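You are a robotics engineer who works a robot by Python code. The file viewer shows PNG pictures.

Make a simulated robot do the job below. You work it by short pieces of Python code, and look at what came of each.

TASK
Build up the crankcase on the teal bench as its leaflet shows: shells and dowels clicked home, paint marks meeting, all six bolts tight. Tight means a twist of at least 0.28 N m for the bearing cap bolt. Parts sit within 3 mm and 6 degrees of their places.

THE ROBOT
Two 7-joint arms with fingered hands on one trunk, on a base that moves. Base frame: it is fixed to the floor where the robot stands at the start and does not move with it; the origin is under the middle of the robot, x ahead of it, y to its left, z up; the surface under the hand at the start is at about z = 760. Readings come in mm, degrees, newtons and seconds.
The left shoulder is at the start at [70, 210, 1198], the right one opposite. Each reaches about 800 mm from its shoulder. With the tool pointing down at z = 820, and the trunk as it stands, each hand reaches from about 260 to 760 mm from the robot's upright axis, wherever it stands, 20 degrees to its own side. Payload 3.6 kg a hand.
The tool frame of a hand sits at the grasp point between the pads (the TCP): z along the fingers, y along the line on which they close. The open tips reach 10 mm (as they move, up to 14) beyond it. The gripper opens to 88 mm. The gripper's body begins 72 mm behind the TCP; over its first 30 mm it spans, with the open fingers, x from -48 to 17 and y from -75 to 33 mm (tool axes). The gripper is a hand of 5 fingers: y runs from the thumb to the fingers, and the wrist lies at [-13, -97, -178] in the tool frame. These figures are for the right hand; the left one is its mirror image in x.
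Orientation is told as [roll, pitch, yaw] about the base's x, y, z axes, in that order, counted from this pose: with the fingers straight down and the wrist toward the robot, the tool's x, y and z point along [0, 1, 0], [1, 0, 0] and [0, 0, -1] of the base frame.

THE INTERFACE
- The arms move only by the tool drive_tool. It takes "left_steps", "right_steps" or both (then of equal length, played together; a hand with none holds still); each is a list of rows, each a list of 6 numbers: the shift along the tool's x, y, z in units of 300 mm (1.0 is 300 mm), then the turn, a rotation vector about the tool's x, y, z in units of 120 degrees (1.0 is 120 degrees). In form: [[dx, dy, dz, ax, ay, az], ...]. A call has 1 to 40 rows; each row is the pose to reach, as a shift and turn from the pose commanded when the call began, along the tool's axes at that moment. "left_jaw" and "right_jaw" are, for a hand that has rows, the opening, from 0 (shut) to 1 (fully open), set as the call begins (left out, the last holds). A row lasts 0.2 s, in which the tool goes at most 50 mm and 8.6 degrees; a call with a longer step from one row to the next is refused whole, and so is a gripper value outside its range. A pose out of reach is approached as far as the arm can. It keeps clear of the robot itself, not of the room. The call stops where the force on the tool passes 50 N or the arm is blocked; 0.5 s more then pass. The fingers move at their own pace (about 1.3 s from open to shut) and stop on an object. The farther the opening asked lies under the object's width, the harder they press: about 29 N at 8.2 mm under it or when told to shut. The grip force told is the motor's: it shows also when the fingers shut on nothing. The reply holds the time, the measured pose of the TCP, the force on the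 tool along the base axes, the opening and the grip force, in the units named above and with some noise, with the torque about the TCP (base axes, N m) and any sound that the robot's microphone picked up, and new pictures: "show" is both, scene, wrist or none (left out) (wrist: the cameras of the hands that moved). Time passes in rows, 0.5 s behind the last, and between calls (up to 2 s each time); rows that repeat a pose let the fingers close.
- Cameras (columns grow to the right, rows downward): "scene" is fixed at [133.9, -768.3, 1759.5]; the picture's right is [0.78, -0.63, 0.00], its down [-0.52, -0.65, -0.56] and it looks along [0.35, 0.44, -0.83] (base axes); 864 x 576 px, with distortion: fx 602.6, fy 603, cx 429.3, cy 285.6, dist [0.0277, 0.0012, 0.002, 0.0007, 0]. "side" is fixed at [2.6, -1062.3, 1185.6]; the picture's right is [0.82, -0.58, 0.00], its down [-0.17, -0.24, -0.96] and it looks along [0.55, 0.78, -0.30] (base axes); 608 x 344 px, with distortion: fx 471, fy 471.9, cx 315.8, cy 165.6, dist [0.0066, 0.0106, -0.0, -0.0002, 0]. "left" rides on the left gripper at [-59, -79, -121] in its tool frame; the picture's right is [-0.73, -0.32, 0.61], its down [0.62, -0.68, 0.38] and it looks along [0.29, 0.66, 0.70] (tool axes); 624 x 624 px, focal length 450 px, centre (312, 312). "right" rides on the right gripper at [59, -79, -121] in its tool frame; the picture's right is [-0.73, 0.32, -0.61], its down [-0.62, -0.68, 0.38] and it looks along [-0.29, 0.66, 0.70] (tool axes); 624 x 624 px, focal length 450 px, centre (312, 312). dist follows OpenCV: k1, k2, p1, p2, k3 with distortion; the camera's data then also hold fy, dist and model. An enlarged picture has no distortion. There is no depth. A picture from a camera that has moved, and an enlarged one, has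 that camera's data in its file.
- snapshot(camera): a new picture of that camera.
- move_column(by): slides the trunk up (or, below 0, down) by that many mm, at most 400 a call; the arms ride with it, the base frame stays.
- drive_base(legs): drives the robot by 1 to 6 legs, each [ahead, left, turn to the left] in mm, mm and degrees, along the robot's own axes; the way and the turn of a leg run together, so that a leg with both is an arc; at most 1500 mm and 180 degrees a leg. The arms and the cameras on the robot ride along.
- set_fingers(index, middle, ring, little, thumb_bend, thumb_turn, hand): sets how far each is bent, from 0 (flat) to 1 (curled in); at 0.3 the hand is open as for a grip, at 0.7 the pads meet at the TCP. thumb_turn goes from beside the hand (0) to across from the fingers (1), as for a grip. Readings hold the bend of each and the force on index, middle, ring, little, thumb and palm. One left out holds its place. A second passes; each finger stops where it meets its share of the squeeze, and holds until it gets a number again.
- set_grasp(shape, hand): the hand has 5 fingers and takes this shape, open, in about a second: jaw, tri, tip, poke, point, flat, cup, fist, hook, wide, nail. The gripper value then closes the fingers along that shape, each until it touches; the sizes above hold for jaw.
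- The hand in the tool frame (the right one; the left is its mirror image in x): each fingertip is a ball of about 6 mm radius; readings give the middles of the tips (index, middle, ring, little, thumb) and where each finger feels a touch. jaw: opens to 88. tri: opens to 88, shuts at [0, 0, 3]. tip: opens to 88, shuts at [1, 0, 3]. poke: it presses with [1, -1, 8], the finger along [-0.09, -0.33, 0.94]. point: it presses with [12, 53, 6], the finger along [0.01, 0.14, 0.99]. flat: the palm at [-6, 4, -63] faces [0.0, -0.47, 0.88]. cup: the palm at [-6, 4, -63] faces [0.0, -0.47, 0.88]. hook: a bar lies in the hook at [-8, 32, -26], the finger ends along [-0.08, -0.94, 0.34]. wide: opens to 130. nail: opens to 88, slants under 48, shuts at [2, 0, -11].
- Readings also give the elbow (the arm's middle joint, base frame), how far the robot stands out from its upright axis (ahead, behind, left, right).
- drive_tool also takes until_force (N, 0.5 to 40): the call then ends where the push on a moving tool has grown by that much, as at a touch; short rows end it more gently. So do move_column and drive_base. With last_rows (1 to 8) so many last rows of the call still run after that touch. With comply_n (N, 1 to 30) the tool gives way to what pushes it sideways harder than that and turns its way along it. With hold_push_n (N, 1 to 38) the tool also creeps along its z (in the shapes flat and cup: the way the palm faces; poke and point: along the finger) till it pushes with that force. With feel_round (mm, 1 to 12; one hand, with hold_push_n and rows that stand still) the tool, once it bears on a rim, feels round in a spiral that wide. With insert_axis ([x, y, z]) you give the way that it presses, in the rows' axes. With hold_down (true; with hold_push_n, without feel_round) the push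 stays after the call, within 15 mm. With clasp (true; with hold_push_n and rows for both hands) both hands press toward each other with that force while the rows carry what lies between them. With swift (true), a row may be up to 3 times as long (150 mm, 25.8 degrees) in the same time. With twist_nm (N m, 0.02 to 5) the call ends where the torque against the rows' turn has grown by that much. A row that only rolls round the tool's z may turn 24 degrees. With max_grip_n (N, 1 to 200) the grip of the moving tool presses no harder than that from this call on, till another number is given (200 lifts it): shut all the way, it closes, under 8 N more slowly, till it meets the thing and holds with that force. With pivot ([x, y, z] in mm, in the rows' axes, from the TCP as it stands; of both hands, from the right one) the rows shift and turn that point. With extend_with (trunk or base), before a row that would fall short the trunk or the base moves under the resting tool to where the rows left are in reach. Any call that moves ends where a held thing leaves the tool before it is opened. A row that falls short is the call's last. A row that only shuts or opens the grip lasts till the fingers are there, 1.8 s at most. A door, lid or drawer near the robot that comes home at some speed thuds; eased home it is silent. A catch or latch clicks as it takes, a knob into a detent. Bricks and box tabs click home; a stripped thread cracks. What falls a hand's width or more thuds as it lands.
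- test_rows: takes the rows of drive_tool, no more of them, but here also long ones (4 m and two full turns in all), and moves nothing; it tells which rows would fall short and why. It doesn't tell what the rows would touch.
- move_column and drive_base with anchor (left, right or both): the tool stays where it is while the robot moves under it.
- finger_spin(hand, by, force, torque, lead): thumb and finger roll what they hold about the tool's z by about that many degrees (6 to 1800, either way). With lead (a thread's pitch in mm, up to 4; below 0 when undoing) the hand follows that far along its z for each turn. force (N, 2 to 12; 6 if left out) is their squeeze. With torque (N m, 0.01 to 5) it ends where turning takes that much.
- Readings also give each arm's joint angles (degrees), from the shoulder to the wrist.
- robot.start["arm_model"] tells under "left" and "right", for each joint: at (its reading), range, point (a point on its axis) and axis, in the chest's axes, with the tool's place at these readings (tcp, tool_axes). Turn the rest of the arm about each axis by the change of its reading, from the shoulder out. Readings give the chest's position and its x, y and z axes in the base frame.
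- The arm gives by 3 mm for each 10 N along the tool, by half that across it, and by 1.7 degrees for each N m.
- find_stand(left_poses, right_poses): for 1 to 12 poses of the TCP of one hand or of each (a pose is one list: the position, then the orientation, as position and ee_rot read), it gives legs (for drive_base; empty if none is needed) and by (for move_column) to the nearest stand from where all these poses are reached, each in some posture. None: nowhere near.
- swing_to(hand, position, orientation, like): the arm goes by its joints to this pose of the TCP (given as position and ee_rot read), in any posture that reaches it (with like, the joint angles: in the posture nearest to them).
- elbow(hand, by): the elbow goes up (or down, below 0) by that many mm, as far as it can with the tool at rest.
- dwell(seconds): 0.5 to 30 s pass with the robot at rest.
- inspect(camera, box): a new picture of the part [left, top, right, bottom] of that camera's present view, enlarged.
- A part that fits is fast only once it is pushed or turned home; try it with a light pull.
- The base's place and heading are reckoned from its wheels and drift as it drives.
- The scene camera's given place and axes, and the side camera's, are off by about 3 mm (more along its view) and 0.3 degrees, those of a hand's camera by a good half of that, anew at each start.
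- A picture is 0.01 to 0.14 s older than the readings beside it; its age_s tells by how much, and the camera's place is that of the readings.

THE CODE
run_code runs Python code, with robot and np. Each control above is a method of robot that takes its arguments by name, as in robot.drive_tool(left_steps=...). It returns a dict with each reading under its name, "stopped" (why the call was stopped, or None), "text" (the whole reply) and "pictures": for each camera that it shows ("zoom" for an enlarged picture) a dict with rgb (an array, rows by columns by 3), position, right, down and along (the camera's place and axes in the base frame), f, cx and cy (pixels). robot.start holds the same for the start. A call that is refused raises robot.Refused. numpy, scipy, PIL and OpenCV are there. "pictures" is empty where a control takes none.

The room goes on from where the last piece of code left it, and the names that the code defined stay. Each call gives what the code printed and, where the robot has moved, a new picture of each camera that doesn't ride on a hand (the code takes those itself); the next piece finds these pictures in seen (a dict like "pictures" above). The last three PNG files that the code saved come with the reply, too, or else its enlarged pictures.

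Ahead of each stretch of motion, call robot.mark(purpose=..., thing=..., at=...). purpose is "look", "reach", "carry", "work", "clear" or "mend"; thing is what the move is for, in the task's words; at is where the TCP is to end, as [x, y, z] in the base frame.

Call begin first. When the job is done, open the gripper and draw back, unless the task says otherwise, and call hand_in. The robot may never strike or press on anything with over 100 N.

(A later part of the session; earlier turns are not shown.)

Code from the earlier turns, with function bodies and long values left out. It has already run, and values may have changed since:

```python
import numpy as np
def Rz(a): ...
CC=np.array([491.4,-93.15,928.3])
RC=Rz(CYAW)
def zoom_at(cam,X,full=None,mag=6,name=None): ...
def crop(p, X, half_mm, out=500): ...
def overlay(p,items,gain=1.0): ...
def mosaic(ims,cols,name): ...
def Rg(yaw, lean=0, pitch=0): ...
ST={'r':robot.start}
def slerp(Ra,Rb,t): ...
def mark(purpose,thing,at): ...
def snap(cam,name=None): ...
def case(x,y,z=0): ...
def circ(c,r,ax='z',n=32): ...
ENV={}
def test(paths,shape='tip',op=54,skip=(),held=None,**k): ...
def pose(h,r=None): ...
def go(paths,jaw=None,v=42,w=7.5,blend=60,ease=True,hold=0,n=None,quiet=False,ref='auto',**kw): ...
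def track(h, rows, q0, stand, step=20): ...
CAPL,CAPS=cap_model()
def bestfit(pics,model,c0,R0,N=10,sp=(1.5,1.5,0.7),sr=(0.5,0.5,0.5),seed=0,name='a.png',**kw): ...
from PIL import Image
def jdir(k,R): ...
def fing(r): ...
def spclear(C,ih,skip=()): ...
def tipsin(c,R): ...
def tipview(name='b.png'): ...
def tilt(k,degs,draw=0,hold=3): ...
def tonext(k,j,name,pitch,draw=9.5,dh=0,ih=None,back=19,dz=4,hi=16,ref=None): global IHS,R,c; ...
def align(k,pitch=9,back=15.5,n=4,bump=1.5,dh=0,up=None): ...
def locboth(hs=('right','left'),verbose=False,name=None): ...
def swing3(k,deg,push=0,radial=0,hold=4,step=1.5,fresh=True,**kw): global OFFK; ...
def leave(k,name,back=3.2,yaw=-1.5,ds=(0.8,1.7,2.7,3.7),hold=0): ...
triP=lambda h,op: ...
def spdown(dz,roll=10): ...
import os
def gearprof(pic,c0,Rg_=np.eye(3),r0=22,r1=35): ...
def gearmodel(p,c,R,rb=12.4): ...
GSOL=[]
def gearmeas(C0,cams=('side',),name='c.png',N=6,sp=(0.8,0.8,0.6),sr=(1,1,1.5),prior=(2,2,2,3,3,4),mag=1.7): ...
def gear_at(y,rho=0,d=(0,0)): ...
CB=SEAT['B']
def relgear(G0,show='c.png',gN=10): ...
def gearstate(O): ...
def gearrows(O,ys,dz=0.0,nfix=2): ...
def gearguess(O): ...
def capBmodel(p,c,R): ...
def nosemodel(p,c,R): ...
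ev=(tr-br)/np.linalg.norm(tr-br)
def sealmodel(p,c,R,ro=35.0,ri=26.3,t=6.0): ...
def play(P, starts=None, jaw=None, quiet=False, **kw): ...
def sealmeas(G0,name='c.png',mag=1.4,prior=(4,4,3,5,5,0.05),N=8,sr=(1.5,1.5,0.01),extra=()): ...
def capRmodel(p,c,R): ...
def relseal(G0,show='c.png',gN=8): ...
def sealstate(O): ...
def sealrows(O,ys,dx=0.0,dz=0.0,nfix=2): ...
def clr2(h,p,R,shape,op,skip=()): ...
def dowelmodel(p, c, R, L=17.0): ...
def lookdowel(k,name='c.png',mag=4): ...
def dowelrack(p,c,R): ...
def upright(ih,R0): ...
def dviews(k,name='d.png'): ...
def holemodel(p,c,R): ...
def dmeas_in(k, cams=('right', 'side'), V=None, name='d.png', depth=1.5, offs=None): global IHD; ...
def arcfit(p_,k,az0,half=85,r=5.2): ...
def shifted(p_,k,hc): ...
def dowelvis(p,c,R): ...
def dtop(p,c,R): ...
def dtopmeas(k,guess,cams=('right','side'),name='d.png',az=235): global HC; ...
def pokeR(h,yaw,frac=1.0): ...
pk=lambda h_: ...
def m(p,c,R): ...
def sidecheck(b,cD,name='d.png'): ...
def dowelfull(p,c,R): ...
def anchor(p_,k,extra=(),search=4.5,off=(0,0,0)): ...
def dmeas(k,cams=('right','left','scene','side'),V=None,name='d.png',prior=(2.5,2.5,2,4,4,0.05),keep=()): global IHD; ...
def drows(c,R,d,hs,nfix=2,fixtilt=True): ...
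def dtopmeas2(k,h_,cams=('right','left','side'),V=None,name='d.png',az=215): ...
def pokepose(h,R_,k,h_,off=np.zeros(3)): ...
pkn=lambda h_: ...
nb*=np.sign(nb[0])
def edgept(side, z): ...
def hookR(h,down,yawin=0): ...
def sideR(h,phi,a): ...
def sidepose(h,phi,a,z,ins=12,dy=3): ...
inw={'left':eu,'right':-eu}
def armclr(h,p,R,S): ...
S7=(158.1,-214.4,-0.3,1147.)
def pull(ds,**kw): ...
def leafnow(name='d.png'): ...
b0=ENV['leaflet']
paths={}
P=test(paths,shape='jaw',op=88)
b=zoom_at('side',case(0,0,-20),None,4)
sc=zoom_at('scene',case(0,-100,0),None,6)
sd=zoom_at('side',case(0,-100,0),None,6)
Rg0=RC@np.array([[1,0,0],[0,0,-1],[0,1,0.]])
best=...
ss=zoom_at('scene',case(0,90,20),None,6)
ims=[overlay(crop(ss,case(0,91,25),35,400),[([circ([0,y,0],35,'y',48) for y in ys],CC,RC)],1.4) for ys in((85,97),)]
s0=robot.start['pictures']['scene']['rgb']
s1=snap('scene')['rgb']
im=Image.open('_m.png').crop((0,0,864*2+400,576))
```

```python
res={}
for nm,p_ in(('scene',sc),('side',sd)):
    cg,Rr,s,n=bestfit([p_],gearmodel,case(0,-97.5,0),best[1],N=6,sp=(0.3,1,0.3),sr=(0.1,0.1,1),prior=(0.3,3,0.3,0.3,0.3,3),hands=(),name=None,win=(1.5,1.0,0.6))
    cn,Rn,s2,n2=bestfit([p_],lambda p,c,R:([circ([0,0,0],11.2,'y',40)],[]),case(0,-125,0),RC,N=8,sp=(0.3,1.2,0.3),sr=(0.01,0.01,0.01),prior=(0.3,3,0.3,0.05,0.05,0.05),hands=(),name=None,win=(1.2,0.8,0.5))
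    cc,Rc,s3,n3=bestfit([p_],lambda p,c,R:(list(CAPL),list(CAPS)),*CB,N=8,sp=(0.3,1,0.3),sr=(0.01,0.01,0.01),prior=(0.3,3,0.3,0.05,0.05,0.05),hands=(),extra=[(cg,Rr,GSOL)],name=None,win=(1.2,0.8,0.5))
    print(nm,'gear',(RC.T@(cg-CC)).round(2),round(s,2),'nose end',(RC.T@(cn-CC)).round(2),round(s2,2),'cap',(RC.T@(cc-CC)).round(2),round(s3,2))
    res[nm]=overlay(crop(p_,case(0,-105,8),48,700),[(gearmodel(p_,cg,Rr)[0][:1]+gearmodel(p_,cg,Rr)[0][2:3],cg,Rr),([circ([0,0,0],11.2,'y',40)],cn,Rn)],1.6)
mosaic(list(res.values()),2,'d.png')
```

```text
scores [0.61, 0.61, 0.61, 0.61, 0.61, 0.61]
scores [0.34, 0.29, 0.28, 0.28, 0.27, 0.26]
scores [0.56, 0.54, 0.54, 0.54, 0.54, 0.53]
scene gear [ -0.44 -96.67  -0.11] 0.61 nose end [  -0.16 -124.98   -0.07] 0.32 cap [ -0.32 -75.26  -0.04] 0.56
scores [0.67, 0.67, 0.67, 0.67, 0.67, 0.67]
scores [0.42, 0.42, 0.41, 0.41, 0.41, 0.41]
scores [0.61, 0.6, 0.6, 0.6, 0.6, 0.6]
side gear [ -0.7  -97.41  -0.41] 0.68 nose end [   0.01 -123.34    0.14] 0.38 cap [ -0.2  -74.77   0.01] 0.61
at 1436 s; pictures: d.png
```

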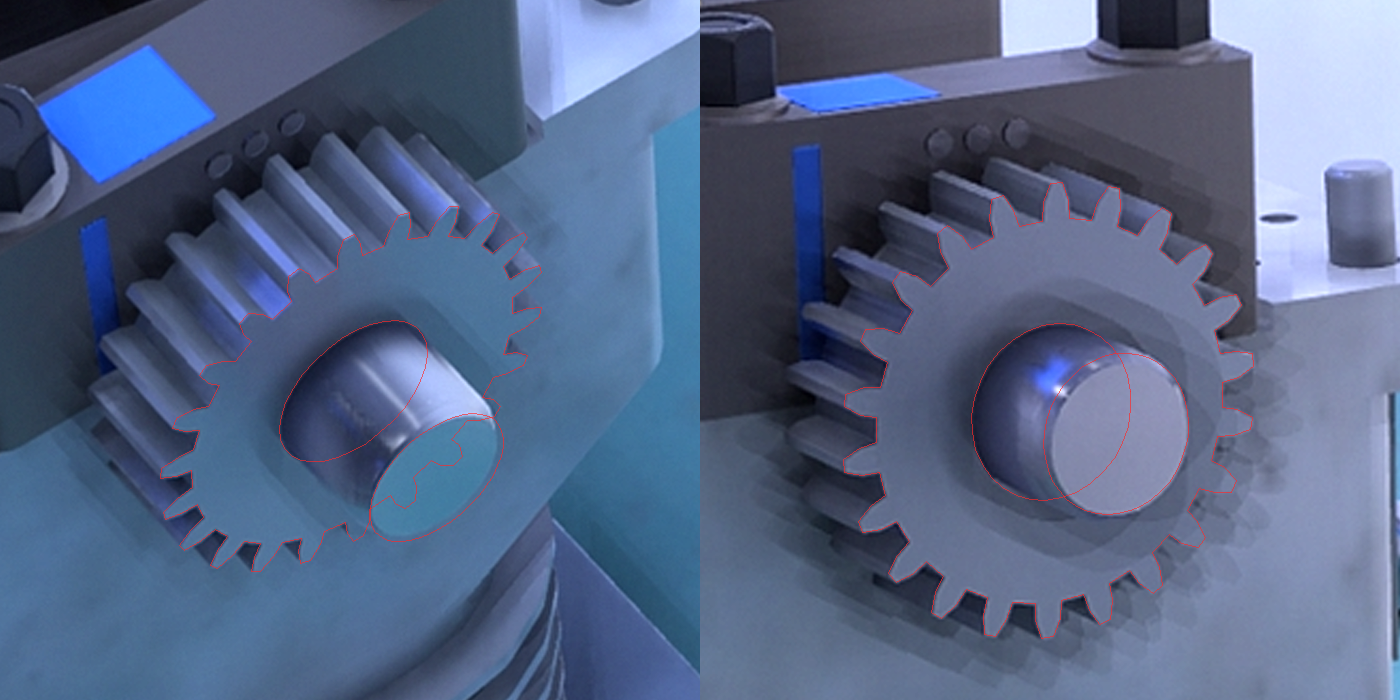

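Request:
hand_in()

```text
Handed in.
```

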